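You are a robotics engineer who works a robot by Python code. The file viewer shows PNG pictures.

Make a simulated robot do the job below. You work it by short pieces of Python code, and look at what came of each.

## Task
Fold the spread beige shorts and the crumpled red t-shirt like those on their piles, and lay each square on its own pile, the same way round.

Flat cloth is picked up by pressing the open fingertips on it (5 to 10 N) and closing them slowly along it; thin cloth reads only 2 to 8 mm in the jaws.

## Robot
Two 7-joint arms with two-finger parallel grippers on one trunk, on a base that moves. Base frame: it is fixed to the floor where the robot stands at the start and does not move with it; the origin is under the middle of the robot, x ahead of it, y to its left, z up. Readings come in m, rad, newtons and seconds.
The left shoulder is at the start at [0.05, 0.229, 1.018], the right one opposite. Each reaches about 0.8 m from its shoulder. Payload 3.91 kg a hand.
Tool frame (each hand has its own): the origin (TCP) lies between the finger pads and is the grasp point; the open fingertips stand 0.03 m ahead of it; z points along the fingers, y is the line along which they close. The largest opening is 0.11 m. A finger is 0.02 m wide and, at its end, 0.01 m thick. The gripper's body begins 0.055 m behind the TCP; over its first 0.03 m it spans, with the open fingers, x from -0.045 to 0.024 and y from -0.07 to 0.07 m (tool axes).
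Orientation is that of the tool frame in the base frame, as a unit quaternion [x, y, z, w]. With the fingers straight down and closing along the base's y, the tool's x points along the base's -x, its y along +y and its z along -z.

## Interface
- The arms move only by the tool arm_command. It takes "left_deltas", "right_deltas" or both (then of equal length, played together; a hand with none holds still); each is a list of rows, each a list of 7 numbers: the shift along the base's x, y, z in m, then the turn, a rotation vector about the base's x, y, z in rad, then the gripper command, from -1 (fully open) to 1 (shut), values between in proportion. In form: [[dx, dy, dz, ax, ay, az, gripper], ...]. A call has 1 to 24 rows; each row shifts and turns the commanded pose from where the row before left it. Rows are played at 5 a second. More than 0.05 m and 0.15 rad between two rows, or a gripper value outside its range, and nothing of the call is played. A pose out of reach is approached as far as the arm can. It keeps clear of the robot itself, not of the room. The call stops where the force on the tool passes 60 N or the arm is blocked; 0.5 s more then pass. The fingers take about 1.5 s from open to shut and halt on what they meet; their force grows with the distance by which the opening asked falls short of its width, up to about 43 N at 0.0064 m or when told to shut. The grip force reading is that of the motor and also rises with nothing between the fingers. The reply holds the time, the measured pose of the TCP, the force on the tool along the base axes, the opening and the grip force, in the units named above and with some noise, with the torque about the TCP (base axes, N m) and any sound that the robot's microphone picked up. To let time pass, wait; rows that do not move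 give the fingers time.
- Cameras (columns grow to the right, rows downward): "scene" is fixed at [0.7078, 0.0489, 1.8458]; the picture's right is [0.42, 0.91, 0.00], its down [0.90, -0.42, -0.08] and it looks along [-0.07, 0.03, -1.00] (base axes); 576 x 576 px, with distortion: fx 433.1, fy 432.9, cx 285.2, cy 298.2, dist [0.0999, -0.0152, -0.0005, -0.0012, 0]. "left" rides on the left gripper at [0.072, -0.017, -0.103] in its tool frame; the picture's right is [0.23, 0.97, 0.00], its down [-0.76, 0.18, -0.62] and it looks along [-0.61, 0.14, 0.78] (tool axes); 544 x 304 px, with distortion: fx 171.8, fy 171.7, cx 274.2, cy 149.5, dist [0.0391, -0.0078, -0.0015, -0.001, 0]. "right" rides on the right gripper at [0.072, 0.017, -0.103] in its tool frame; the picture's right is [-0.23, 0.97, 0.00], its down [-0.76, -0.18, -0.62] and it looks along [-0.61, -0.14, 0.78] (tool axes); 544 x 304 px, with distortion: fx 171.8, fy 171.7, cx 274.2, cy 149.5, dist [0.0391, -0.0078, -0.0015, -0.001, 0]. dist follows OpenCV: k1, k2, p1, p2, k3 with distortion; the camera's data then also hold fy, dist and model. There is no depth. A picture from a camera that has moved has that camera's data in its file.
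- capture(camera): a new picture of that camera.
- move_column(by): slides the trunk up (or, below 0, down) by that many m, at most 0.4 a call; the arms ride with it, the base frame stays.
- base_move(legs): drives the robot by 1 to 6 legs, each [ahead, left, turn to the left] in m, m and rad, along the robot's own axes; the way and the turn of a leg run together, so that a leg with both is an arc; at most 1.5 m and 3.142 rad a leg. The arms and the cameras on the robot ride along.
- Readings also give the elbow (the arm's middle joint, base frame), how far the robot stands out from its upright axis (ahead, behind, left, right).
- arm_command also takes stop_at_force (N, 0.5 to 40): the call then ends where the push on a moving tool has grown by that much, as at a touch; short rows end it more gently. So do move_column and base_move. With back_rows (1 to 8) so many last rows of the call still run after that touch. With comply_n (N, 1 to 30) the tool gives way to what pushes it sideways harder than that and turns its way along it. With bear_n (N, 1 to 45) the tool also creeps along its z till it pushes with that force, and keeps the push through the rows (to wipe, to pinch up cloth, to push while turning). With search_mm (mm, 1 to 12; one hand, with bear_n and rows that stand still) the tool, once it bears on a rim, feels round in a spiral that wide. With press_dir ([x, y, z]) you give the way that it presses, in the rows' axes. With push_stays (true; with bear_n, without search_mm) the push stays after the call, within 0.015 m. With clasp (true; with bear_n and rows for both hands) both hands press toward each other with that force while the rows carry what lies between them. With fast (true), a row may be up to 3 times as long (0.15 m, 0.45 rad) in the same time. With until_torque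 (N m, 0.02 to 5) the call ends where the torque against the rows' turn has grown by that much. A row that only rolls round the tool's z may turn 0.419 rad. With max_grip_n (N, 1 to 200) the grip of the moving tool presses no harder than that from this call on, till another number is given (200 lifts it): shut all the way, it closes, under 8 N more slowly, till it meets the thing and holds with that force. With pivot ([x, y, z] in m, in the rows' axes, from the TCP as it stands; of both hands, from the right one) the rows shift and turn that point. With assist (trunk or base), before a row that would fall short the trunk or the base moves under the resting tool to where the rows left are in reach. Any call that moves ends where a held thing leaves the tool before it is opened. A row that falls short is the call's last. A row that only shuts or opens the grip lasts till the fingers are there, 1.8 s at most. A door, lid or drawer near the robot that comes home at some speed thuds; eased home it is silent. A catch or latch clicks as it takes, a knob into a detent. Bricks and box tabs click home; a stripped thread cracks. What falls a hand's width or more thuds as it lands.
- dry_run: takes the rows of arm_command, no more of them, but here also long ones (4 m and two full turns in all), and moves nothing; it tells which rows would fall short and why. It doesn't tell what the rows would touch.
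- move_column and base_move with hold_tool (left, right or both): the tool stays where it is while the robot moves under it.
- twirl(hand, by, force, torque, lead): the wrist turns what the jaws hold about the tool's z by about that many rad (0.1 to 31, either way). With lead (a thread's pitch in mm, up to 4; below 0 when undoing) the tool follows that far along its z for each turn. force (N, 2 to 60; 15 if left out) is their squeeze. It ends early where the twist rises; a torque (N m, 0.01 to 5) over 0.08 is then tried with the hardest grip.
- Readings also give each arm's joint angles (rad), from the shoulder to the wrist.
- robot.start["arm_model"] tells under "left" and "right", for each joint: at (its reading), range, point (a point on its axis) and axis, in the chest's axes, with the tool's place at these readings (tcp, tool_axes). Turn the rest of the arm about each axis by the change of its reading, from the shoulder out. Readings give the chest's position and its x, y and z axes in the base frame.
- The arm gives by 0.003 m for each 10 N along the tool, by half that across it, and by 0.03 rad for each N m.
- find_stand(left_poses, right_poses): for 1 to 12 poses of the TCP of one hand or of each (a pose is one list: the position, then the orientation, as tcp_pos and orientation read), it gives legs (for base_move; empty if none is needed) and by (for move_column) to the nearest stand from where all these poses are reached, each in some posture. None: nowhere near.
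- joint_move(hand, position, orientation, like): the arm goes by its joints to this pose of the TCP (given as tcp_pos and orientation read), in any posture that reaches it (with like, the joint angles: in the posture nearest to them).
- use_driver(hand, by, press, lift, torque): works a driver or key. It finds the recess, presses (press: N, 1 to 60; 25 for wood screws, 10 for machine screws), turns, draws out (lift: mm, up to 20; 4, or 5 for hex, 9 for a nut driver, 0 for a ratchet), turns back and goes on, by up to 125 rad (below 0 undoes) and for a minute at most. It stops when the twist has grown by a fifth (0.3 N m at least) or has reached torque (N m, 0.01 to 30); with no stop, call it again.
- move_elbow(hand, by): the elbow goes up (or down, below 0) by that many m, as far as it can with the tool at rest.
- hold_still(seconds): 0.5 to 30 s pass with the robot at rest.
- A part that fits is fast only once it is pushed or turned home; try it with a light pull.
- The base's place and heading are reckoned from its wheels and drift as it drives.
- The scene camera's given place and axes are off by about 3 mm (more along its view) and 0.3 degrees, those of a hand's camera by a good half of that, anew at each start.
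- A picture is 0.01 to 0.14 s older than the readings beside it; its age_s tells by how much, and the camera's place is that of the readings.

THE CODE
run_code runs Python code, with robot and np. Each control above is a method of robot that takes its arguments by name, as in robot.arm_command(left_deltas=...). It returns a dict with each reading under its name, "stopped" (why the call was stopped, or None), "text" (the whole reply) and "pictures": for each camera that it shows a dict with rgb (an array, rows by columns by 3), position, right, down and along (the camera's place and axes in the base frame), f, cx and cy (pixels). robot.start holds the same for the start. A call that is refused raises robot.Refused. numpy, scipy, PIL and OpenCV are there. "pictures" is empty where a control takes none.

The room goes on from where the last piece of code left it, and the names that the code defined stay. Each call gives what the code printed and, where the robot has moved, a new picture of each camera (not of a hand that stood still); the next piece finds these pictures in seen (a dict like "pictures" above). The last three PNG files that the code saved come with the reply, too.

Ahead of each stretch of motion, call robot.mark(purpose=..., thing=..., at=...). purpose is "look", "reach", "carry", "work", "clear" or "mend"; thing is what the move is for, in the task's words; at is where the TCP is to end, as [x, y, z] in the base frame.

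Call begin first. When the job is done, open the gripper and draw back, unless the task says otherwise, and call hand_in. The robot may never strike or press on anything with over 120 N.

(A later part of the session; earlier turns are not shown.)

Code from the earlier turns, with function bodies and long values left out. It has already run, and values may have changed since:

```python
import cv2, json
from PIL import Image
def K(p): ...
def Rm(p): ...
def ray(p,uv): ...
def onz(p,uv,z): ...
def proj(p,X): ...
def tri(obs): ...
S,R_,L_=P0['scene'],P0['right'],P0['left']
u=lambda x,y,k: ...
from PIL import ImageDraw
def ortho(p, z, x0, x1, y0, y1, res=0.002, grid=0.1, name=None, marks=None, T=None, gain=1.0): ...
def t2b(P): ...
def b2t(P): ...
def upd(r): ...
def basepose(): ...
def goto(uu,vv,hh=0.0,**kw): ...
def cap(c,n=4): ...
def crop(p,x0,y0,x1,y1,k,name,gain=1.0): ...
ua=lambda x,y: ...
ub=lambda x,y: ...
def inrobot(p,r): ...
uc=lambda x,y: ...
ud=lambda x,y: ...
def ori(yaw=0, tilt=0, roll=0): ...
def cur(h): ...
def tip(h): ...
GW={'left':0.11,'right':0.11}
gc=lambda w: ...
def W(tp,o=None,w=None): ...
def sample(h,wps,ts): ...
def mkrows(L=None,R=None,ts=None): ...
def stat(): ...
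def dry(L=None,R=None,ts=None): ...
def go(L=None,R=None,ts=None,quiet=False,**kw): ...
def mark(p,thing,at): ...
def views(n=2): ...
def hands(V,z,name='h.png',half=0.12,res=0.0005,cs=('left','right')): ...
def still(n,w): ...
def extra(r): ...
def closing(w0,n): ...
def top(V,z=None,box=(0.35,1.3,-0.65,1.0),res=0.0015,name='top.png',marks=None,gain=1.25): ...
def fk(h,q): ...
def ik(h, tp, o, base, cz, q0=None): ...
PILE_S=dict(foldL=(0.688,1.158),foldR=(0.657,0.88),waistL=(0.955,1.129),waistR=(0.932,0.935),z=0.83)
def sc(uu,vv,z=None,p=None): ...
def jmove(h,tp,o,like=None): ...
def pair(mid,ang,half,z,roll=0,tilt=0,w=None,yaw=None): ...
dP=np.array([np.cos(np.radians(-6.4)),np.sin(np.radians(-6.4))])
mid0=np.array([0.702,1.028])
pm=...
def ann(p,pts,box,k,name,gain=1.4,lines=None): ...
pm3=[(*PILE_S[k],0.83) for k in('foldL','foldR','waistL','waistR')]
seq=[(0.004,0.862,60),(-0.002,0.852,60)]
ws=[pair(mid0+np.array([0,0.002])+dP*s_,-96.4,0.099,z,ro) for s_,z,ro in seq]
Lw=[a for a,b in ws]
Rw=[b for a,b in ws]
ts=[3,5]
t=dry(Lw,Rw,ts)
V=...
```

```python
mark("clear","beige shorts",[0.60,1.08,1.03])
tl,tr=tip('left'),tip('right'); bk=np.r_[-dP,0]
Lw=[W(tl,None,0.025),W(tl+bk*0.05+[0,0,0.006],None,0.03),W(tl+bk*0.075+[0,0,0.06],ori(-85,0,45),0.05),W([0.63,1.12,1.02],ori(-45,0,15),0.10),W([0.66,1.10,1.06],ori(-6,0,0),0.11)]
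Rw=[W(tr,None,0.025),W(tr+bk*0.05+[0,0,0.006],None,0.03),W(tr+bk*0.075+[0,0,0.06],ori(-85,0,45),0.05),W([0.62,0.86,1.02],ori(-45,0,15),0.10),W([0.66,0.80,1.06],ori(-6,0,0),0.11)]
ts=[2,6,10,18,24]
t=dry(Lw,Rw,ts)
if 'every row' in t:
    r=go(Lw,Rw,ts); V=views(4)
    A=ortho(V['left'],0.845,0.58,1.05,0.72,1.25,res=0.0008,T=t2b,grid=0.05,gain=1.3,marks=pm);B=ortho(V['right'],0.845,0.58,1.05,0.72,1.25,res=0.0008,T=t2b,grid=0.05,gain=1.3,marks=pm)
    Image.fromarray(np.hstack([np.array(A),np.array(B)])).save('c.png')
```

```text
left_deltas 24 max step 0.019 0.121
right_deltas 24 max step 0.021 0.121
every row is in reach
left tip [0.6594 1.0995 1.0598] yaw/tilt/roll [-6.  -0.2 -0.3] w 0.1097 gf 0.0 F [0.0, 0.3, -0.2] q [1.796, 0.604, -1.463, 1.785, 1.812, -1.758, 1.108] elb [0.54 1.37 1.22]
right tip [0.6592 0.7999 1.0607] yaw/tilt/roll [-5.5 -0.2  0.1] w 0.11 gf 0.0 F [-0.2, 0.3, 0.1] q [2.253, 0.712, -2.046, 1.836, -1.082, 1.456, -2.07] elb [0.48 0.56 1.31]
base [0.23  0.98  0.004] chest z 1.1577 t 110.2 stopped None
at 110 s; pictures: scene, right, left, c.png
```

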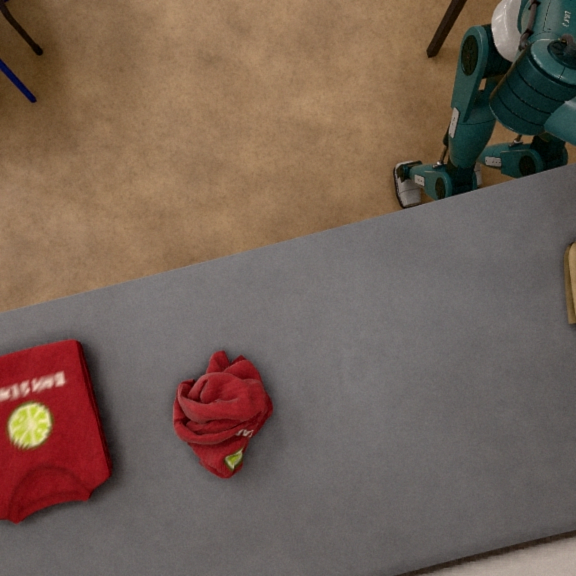

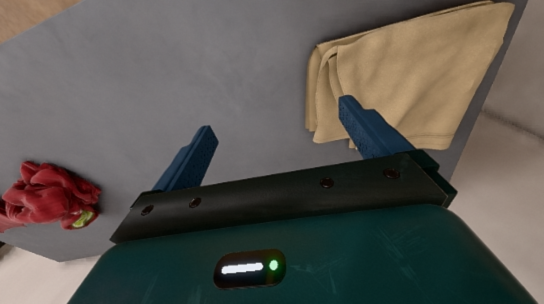

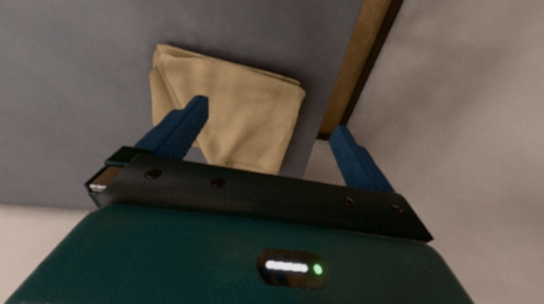

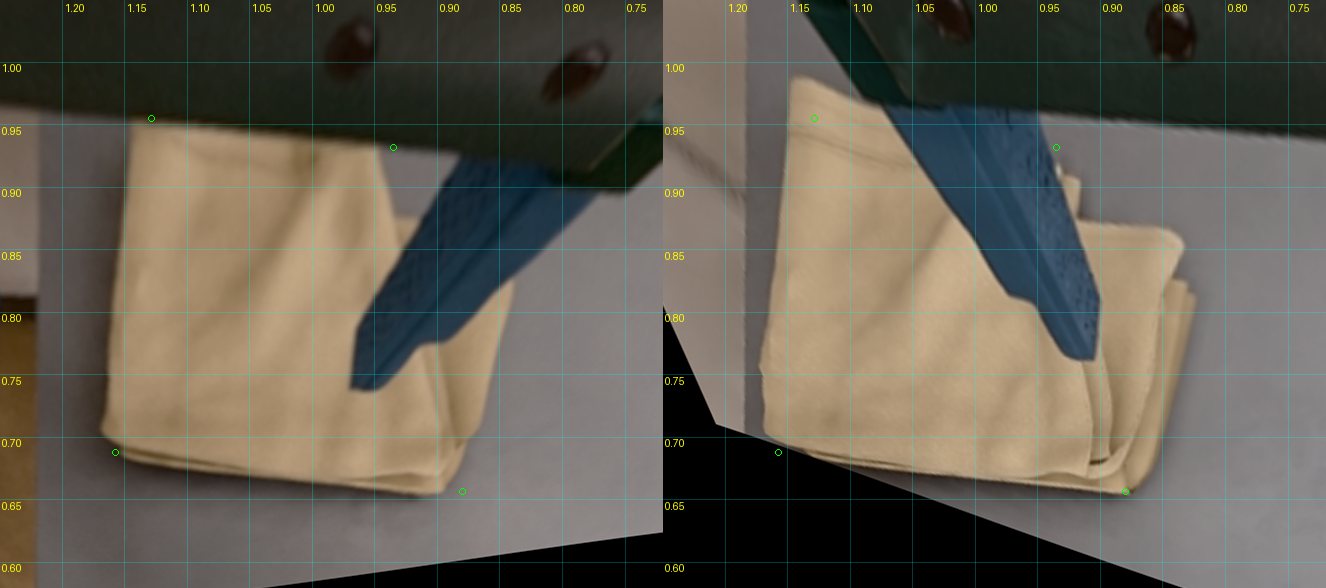

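```python
crop(V['right'],290,0,530,170,5,'a.png',1.2)
S2=cap('scene',12)
ortho(S2,0.84,0.62,1.02,-0.2,0.16,res=0.0004,T=t2b,grid=0.05,gain=1.7,name='b.png')
A=ortho(S2,0.835,0.5,1.0,-0.62,-0.2,res=0.0006,T=t2b,grid=0.05,gain=1.6);B=ortho(R_,0.835,0.5,1.0,-0.62,-0.2,res=0.0006,T=t2b,grid=0.05,gain=1.4)
Image.fromarray(np.hstack([np.array(A),np.array(B)])).save('c.png')
```

```text
at 110 s; pictures: a.png, b.png, c.png
```

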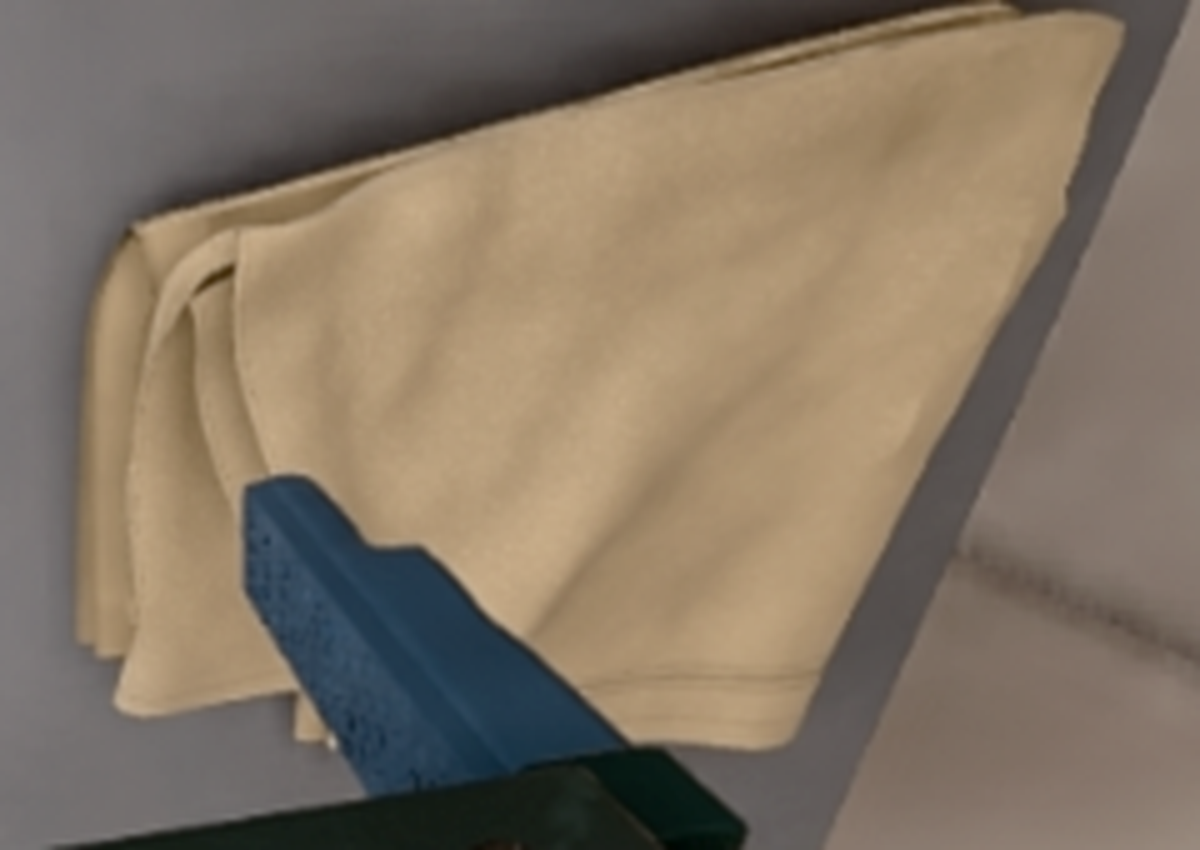

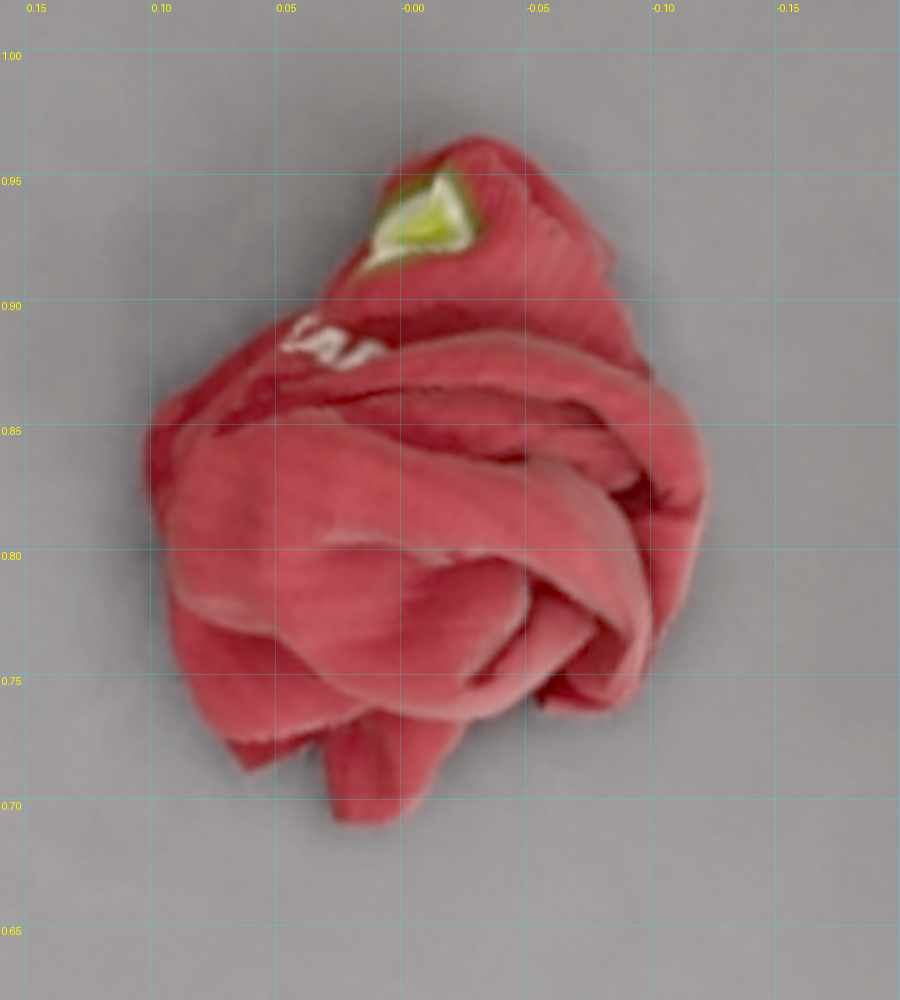

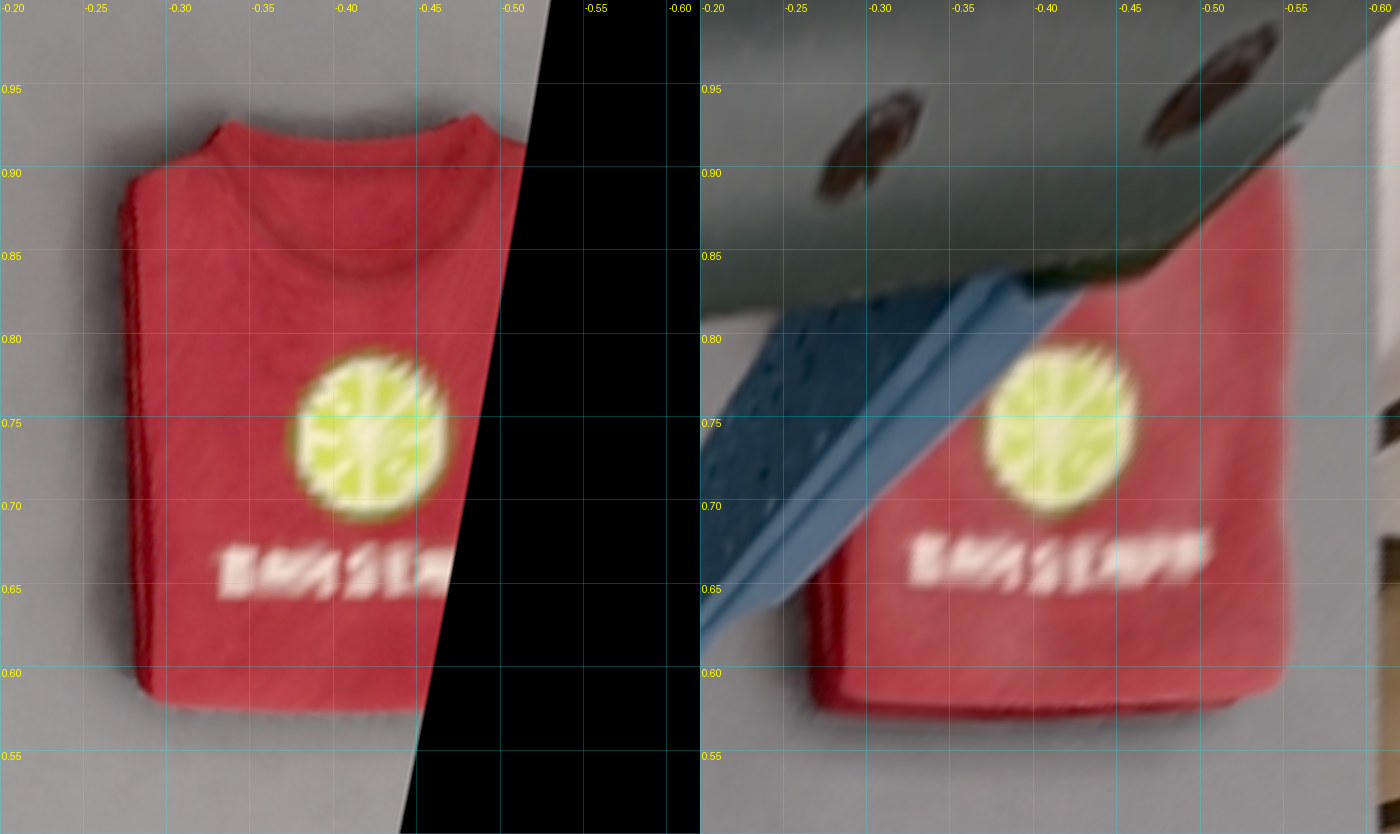

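```python
mark("reach","red t-shirt",[0.72,0.03,0.85])
r=goto(0.24,0.17); extra(r); stat()
V=views(5)
crop(V['right'],170,20,380,180,6,'a.png',1.7); crop(V['right'],0,40,200,240,5,'b.png',1.6);crop(V['left'],0,60,200,230,6,'c.png',1.6)
```

```text
left tip [0.668  0.3042 1.0599] yaw/tilt/roll [-6.2 -0.1 -0.1] w 0.1097 gf 0.0 F [-0.2, 0.4, 0.0] q [1.796, 0.604, -1.463, 1.787, 1.81, -1.758, 1.105] elb [0.55 0.57 1.22]
right tip [0.6681 0.004  1.0607] yaw/tilt/roll [-5.8 -0.1  0.1] w 0.11 gf 0.1 F [0.1, 0.1, 0.1] q [2.253, 0.712, -2.047, 1.838, -1.082, 1.454, -2.066] elb [ 0.49 -0.23  1.31]
base [0.236 0.187 0.   ] chest z 1.1577 t 117.6 stopped None
at 118 s; pictures: scene, right, left, a.png, b.png, c.png
```

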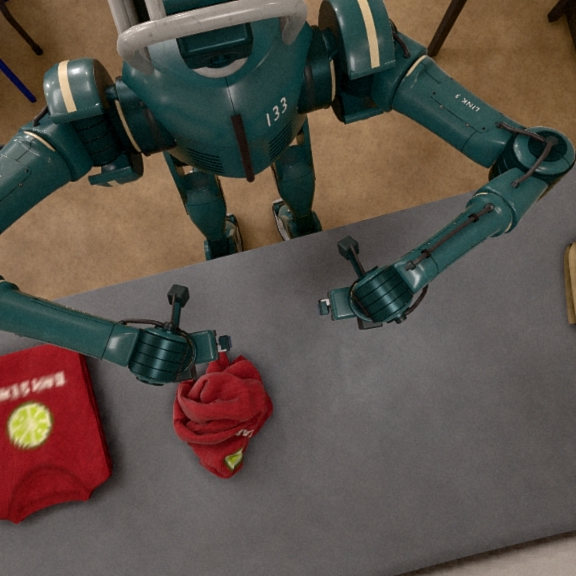

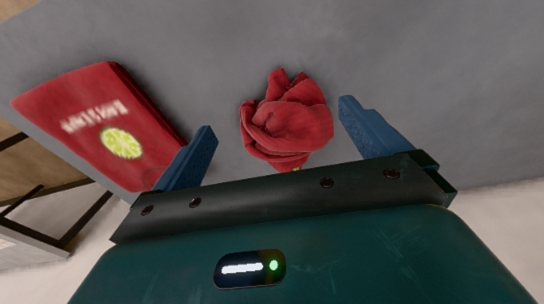

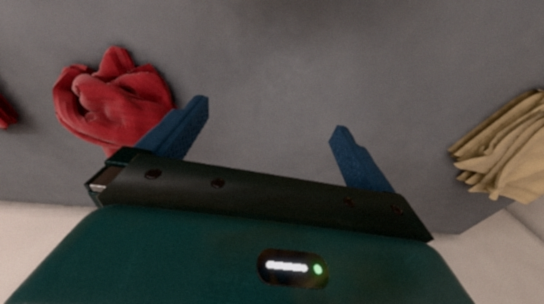

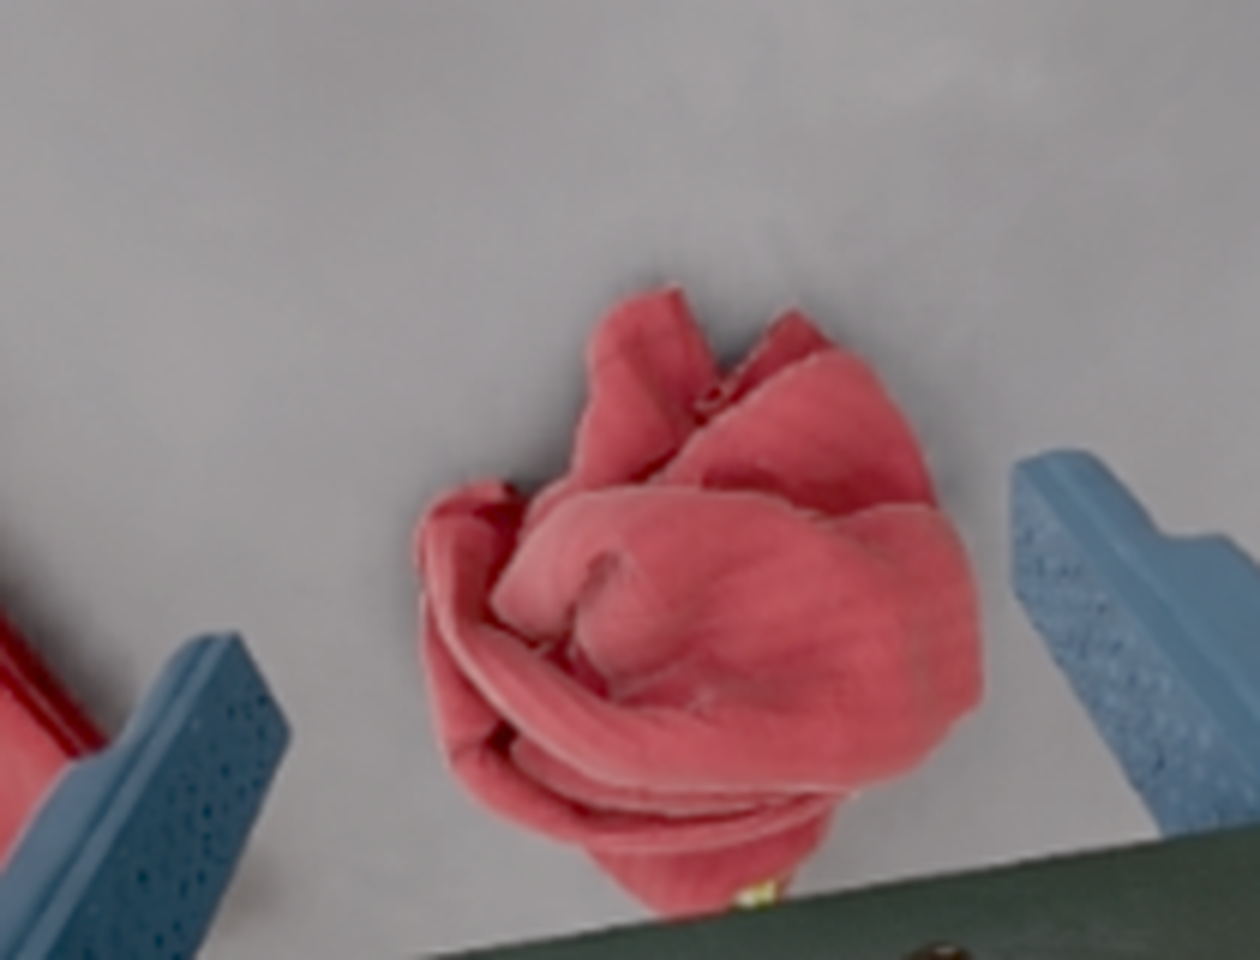

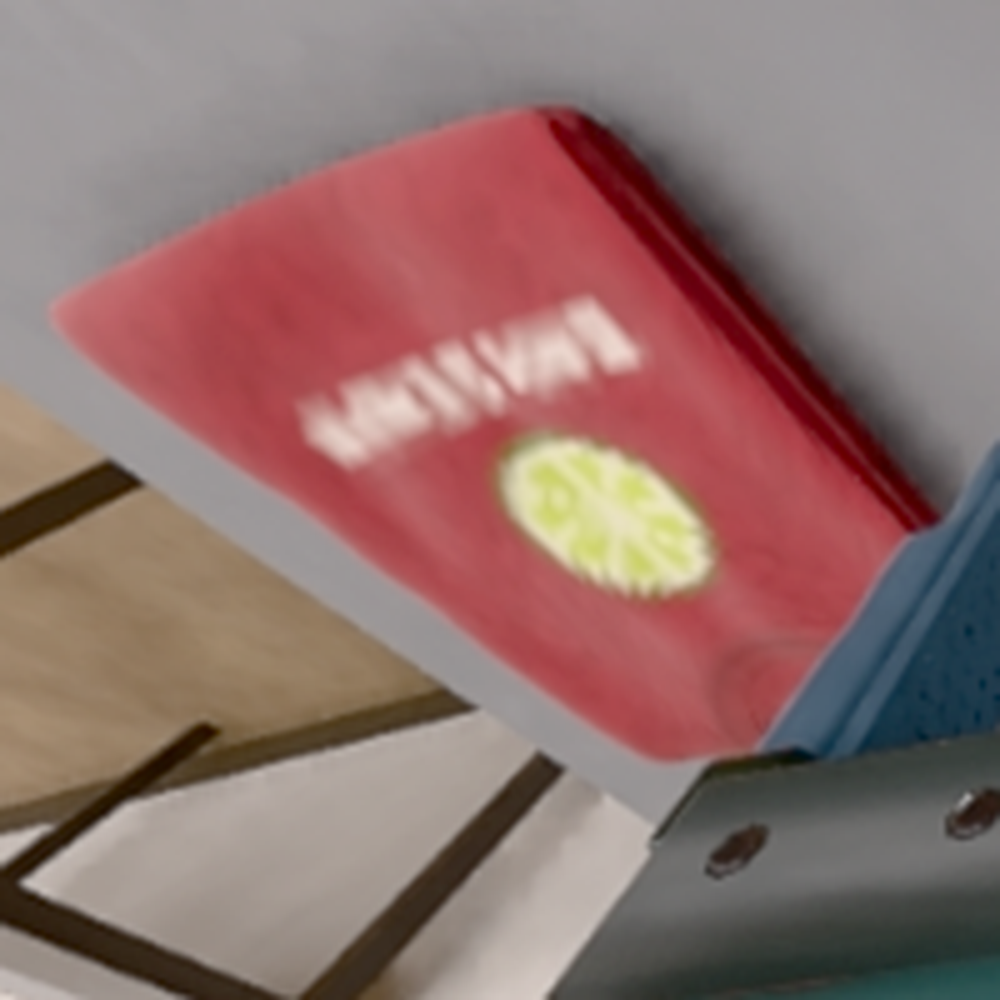

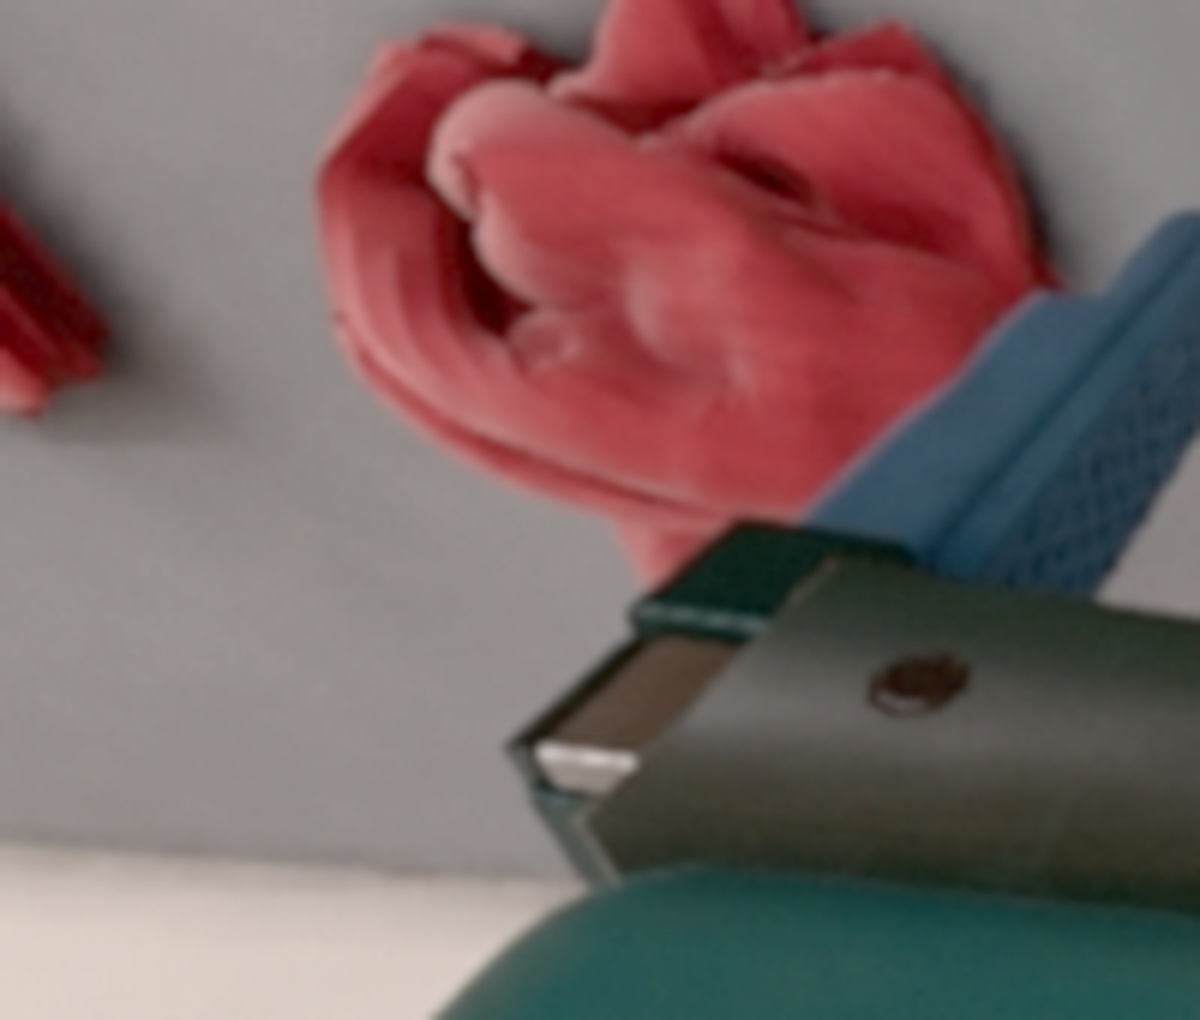

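```python
S2=cap('scene',6)
ur=lambda x,y:(170+(x+.5)/6-.5,20+(y+.5)/6-.5); ul=lambda x,y:((x+.5)/6-.5,60+(y+.5)/6-.5)
print('corner',b2t(tri([(V['right'],ur(797,312)),(V['left'],ul(895,22))])[0]), b2t(onz(S2,sc(0.711,0.061,0.84,S2),0.805)))
print('lobe',b2t(tri([(V['right'],ur(678,290)),(V['left'],(124,48))])[0]), b2t(onz(S2,sc(0.691,0.027,0.84,S2),0.815)))
print('top',b2t(tri([(V['right'],ur(610,552)),(V['left'],ul(462,158))])[0]))
ub2=lambda x,y:((x+.5)/5-.5,40+(y+.5)/5-.5)
print('lemon',b2t(tri([(V['right'],ub2(607,516)),(R_,u(428,521,3))])[0]), [np.round(b2t(onz(V['right'],ub2(607,516),z)),3) for z in(0.83,0.84)],[np.round(b2t(onz(S2,u(59,850,2),z)),3) for z in(0.83,0.84)])
crop(V['left'],430,70,544,215,7,'a.png',1.3)
A=ortho(V['right'],0.835,0.5,1.0,-0.62,-0.2,res=0.0006,T=t2b,grid=0.05,gain=1.6,name='b.png')
```

```text
corner [0.71049598 0.05236325 0.80517758] [0.71178953 0.05708653 0.805     ]
lobe [0.68960288 0.01487513 0.8048855 ] [0.69106274 0.02335681 0.815     ]
top [ 0.73797205 -0.02589183  0.88899063]
lemon [ 0.7103053  -0.38077454  0.86642008] [array([ 0.724, -0.429,  0.83 ]), array([ 0.72 , -0.417,  0.84 ])] [array([ 0.739, -0.426,  0.83 ]), array([ 0.738, -0.42 ,  0.84 ])]
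at 118 s; pictures: a.png, b.png
```

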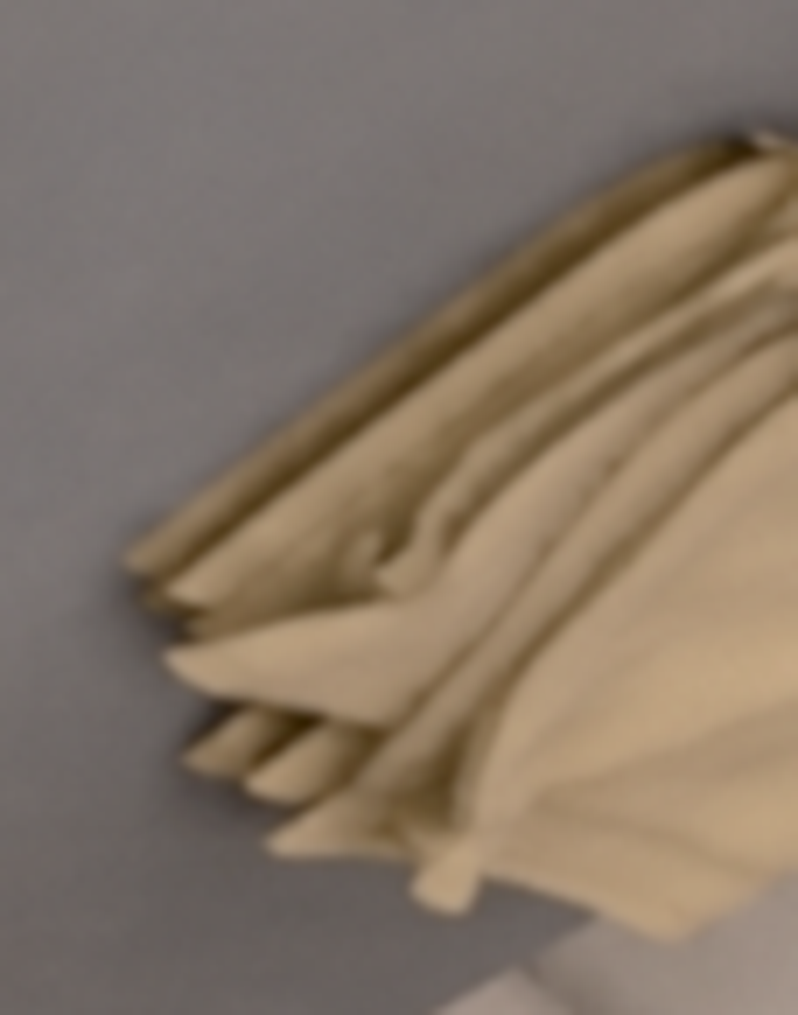

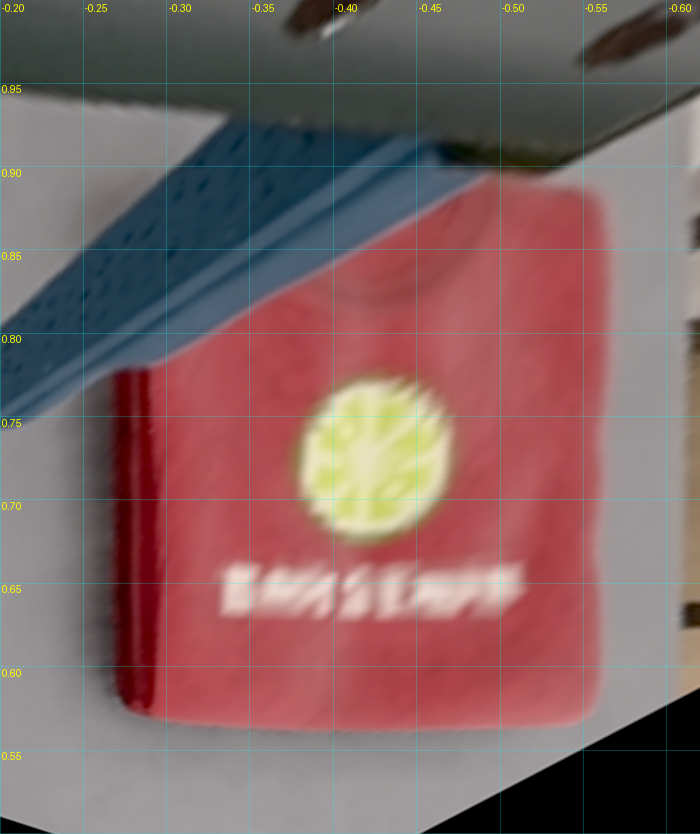

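```python
mark("reach","red t-shirt",[0.703,-0.003,0.805])
r=go(None,[W([0.685,-0.003,0.92],ori(0,5),0.07),W([0.69,-0.003,0.855],ori(0,8),0.06)],[5,9])
V=views(4); crop(V['right'],150,20,420,190,5,'a.png',1.7); hands(V,0.815,cs=('right',),half=0.1,res=0.0003)
```

```text
left tip [0.6682 0.3039 1.0599] yaw/tilt/roll [-6.2 -0.1 -0.1] w 0.1097 gf 0.1 F [0.0, 0.4, 0.1] q [1.796, 0.606, -1.463, 1.787, 1.808, -1.756, 1.105] elb [0.55 0.57 1.22]
right tip [ 0.6899 -0.0029  0.8546] yaw/tilt/roll [-0.   8.2  0. ] w 0.0595 gf 0.1 F [0.1, 0.0, 0.3] q [1.822, 0.723, -2.173, 1.925, -1.686, 1.044, -1.932] elb [ 0.53 -0.24  1.21]
base [0.236 0.187 0.   ] chest z 1.1579 t 119.8 stopped None
at 120 s; pictures: scene, right, a.png, h.png
```

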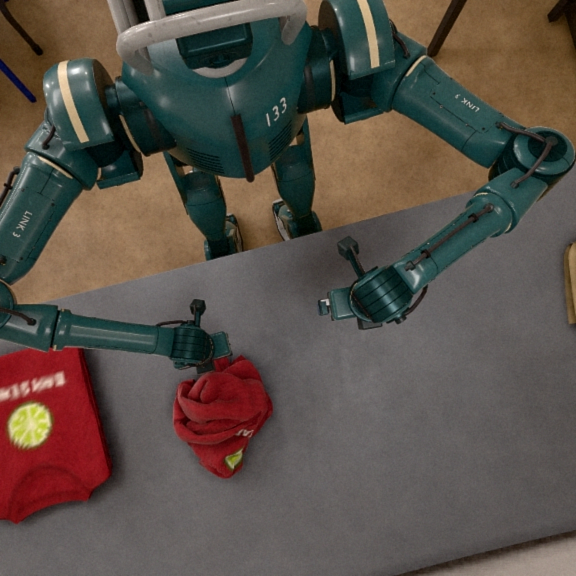

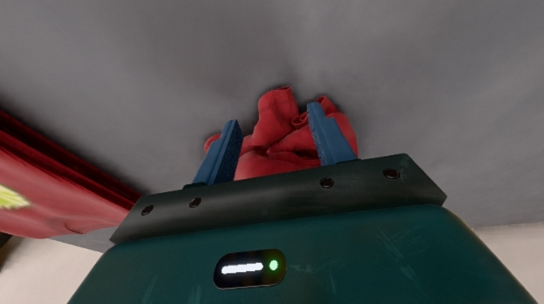

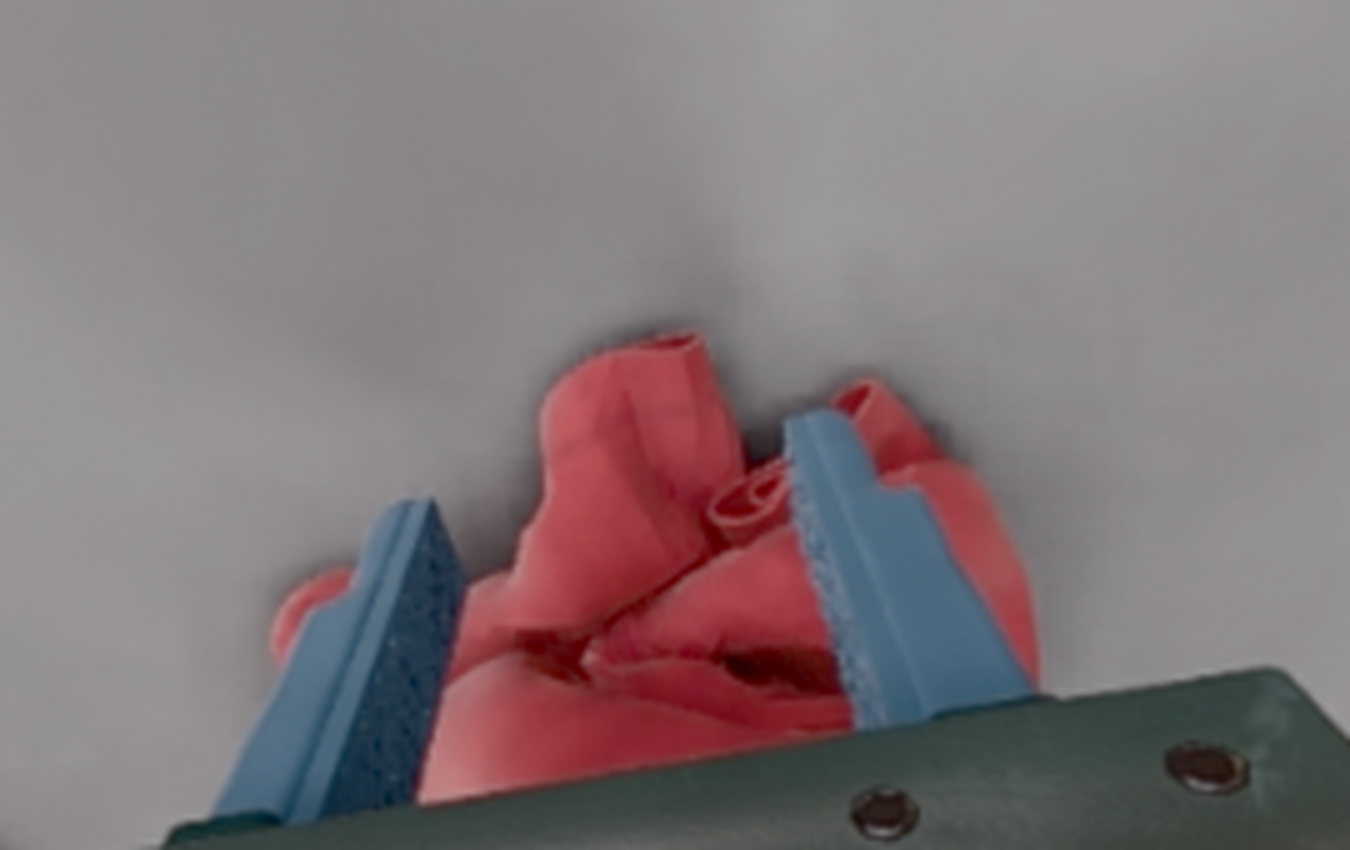

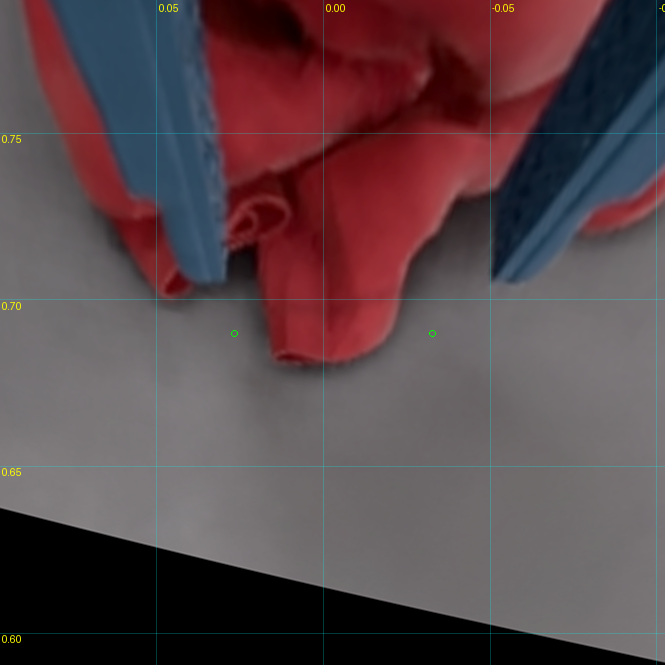

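```python
r=go(None,[W([0.697,-0.003,0.812],ori(0,0),0.06)],[4],quiet=True)
def press(hs,w,n=7,f=5,**kw):
    r=upd(robot.arm_command(**{h+'_deltas':still(n,w[h] if isinstance(w,dict) else w) for h in hs},bear_n=f,**kw)); extra(r); return r
def pinch(hs,w,f=6,n=None,**kw):
    n=n or max(3,int((max(w.values()) if isinstance(w,dict) else w)/0.01))
    rows={h+'_deltas':[[0,0,0,0,0,0,gc(x)] for x in np.linspace(w[h] if isinstance(w,dict) else w,0,n+1)[1:]]+still(1,0) for h in hs}
    r=upd(robot.arm_command(**rows,bear_n=f,**kw)); extra(r)
    for h in hs: GW[h]=0
    return r
r=press(['right'],0.06,8,5); stat()
r=pinch(['right'],0.06,5); stat()
```

```text
left tip [0.6676 0.3039 1.0602] yaw/tilt/roll [-6.2 -0.1 -0.1] w 0.1097 gf 0.2 F [0.0, 0.3, 0.1] q [1.796, 0.606, -1.463, 1.787, 1.808, -1.756, 1.105] elb [0.55 0.57 1.22]
right tip [ 0.6969 -0.003   0.7989] yaw/tilt/roll [-0.1  0.  -0.1] w 0.0595 gf 0.1 F [-0.8, -0.6, 4.6] q [1.667, 0.632, -2.159, 1.695, -1.555, 1.035, -2.105] elb [ 0.55 -0.21  1.17]
base [0.236 0.187 0.   ] chest z 1.158 t 123.0 stopped None
left tip [0.6678 0.3039 1.06  ] yaw/tilt/roll [-6.2 -0.1 -0.1] w 0.1097 gf 0.1 F [0.0, 0.2, 0.2] q [1.796, 0.606, -1.463, 1.787, 1.81, -1.756, 1.105] elb [0.55 0.57 1.22]
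right tip [ 0.697  -0.0025  0.7989] yaw/tilt/roll [-0.   0.1  0. ] w 0.0047 gf 39.3 F [-0.6, 0.1, 5.1] q [1.667, 0.632, -2.159, 1.696, -1.555, 1.035, -2.105] elb [ 0.55 -0.21  1.17]
base [0.236 0.187 0.   ] chest z 1.1579 t 125.7 stopped None
at 126 s; pictures: scene, right
```

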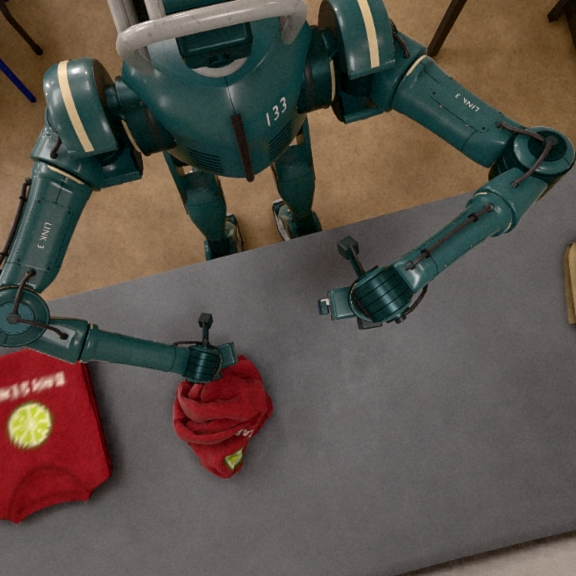

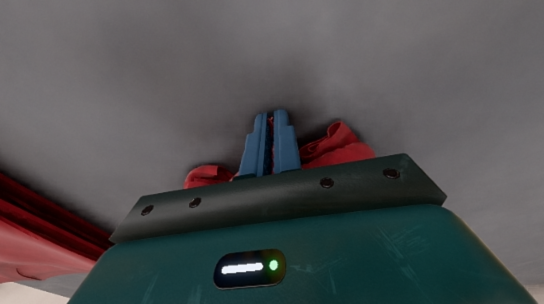

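```python
mark("work","red t-shirt",[0.68,-0.06,1.68])
Rw=[W([0.695,-0.003,0.86],ori(0,0)),W([0.72,-0.02,1.10],ori(0,15)),W([0.70,-0.05,1.40],ori(0,50)),W([0.68,-0.06,1.56],ori(0,70))]
Lw=[W([0.668,0.305,1.065],ori(-5,0,-8)),W([0.67,0.31,1.08],ori(-4,0,-35)),W([0.675,0.31,1.10],ori(-2,0,-70)),W([0.68,0.31,1.11],ori(0,0,-88))]
ts=[3,10,19,24]
t=dry(Lw,Rw,ts)
if 'every row' in t:
    r=go(Lw,Rw,ts,quiet=True)
    r=upd(robot.move_column(by=0.12)); extra(r); stat()
    V=views(4)
    def rotview(p,name,k=2.5,rot=0,gain=1.6,box=None):
        im=p['rgb'] if box is None else p['rgb'][box[1]:box[3],box[0]:box[2]]
        im=np.clip(255*(im/255.)**(1/gain),0,255).astype(np.uint8); I=Image.fromarray(np.rot90(im,rot).copy()); I.resize((int(I.width*k),int(I.height*k)),Image.LANCZOS).save(name)
    def vview(p,target,fov=(70,100),size=1000,name='v.png',gain=1.7,up=(0,0,1)):
        # upright virtual pinhole view from the camera's place toward target (table frame)
        a=t2b(target)-p['position']; a/=np.linalg.norm(a); rt=np.cross(a,t2b(up)); rt/=np.linalg.norm(rt); dn=np.cross(a,rt)
        f=size/2/np.tan(np.radians(fov[1]/2)); wd=int(2*f*np.tan(np.radians(fov[0]/2)))
        X,Y=np.meshgrid(np.arange(wd)-wd/2,np.arange(size)-size/2)
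        D=a+X[...,None]/f*rt+Y[...,None]/f*dn
        uv=proj(p,p['position']+D.reshape(-1,3)).astype(np.float32).reshape(size,wd,2)
        im=cv2.remap(p['rgb'],uv[...,0],uv[...,1],cv2.INTER_LANCZOS4); im=np.clip(255*(im/255.)**(1/gain),0,255).astype(np.uint8)
        Image.fromarray(im).save(name)
        return dict(position=p['position'],right=rt,down=dn,along=a,f=f,fy=f,cx=wd/2,cy=size/2,dist=np.zeros(5),rgb=im)
    vv=vview(V['left'],[0.70,-0.06,1.23],fov=(60,100),size=1200)
```

```text
left_deltas 24 max step 0.003 0.068
right_deltas 24 max step 0.038 0.07
every row is in reach
left tip [0.681  0.3096 1.2292] yaw/tilt/roll [  0.2  -0.2 -88.2] w 0.1097 gf 0.1 F [-0.3, 0.5, -0.4] q [0.909, 1.077, -0.853, 1.801, 2.719, -0.993, 0.236] elb [0.42 0.68 1.19]
right tip [ 0.6805 -0.0605  1.6774] yaw/tilt/roll [ 0.4 69.6 -0.6] w 0.0047 gf 40.1 F [0.6, -0.3, -1.3] q [2.726, 0.66, -1.494, 1.288, -1.63, 1.599, -2.519] elb [ 0.39 -0.22  1.51]
base [0.236 0.187 0.   ] chest z 1.2775 t 133.0 stopped None
at 134 s; pictures: scene, right, left, v.png
```

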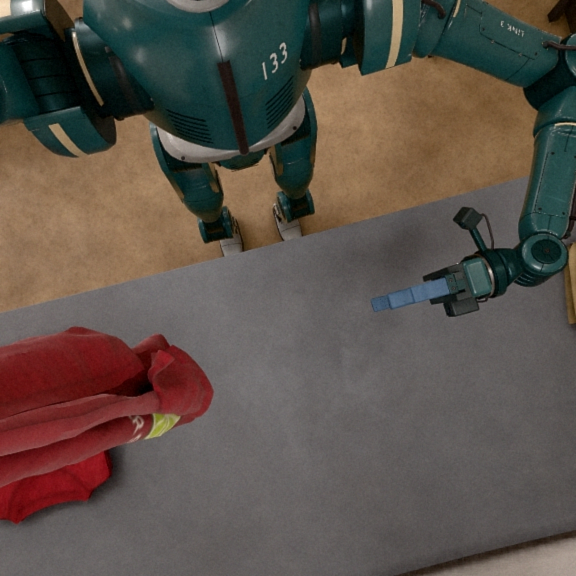

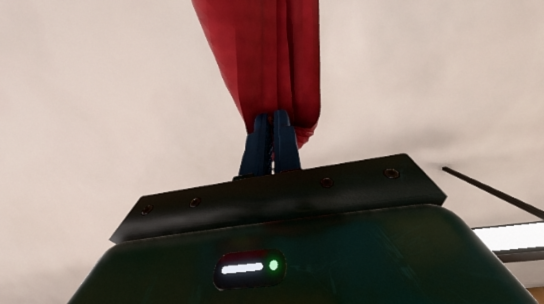

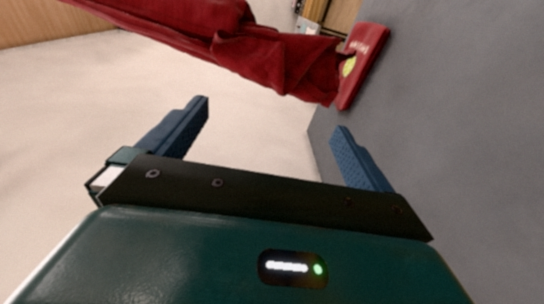

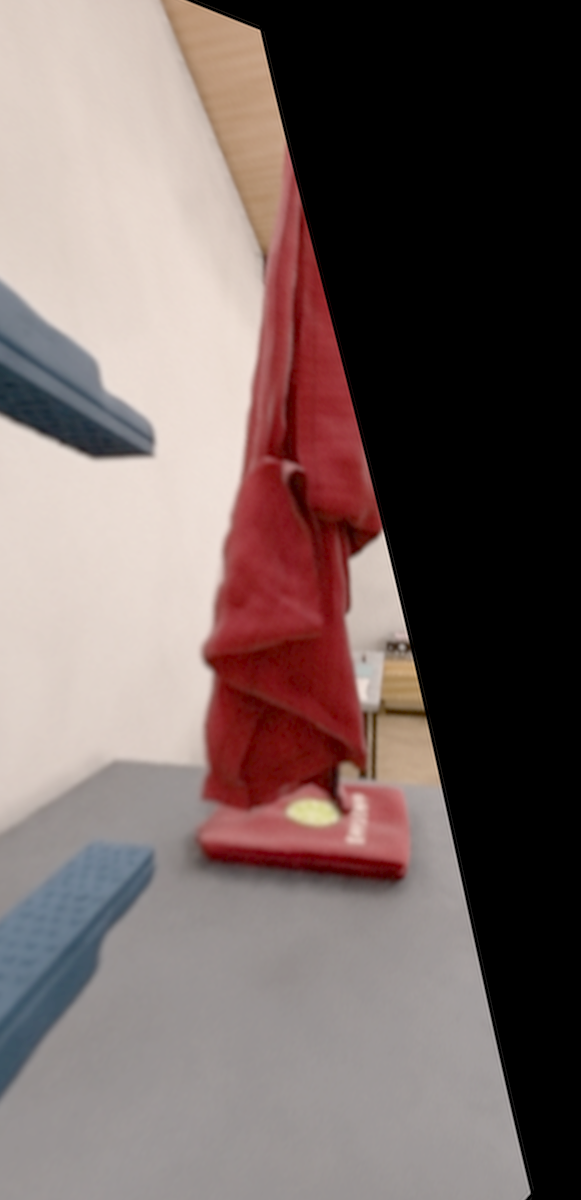

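```python
V=views(8)
crop(V['scene'],0,300,240,510,5,'a.png',1.9)
vv=vview(V['left'],[0.72,-0.06,1.15],fov=(45,60),size=1100,gain=2.0)
for px in [(330,103),(336,62),(338,38),(284,97),(216,35),(250,22)]:
    d=b2t(ray(V['left'],px))[0]; o=b2t(V['left']['position']); print(px,np.round(o+d*(-0.05-o[1])/d[1],3))
```

```text
(330, 103) [ 0.782 -0.05   1.02 ]
(336, 62) [ 0.675 -0.05   1.054]
(338, 38) [ 0.626 -0.05   1.073]
(284, 97) [ 0.794 -0.05   1.162]
(216, 35) [ 0.686 -0.05   1.357]
(250, 22) [ 0.643 -0.05   1.284]
at 135 s; pictures: a.png, v.png
```

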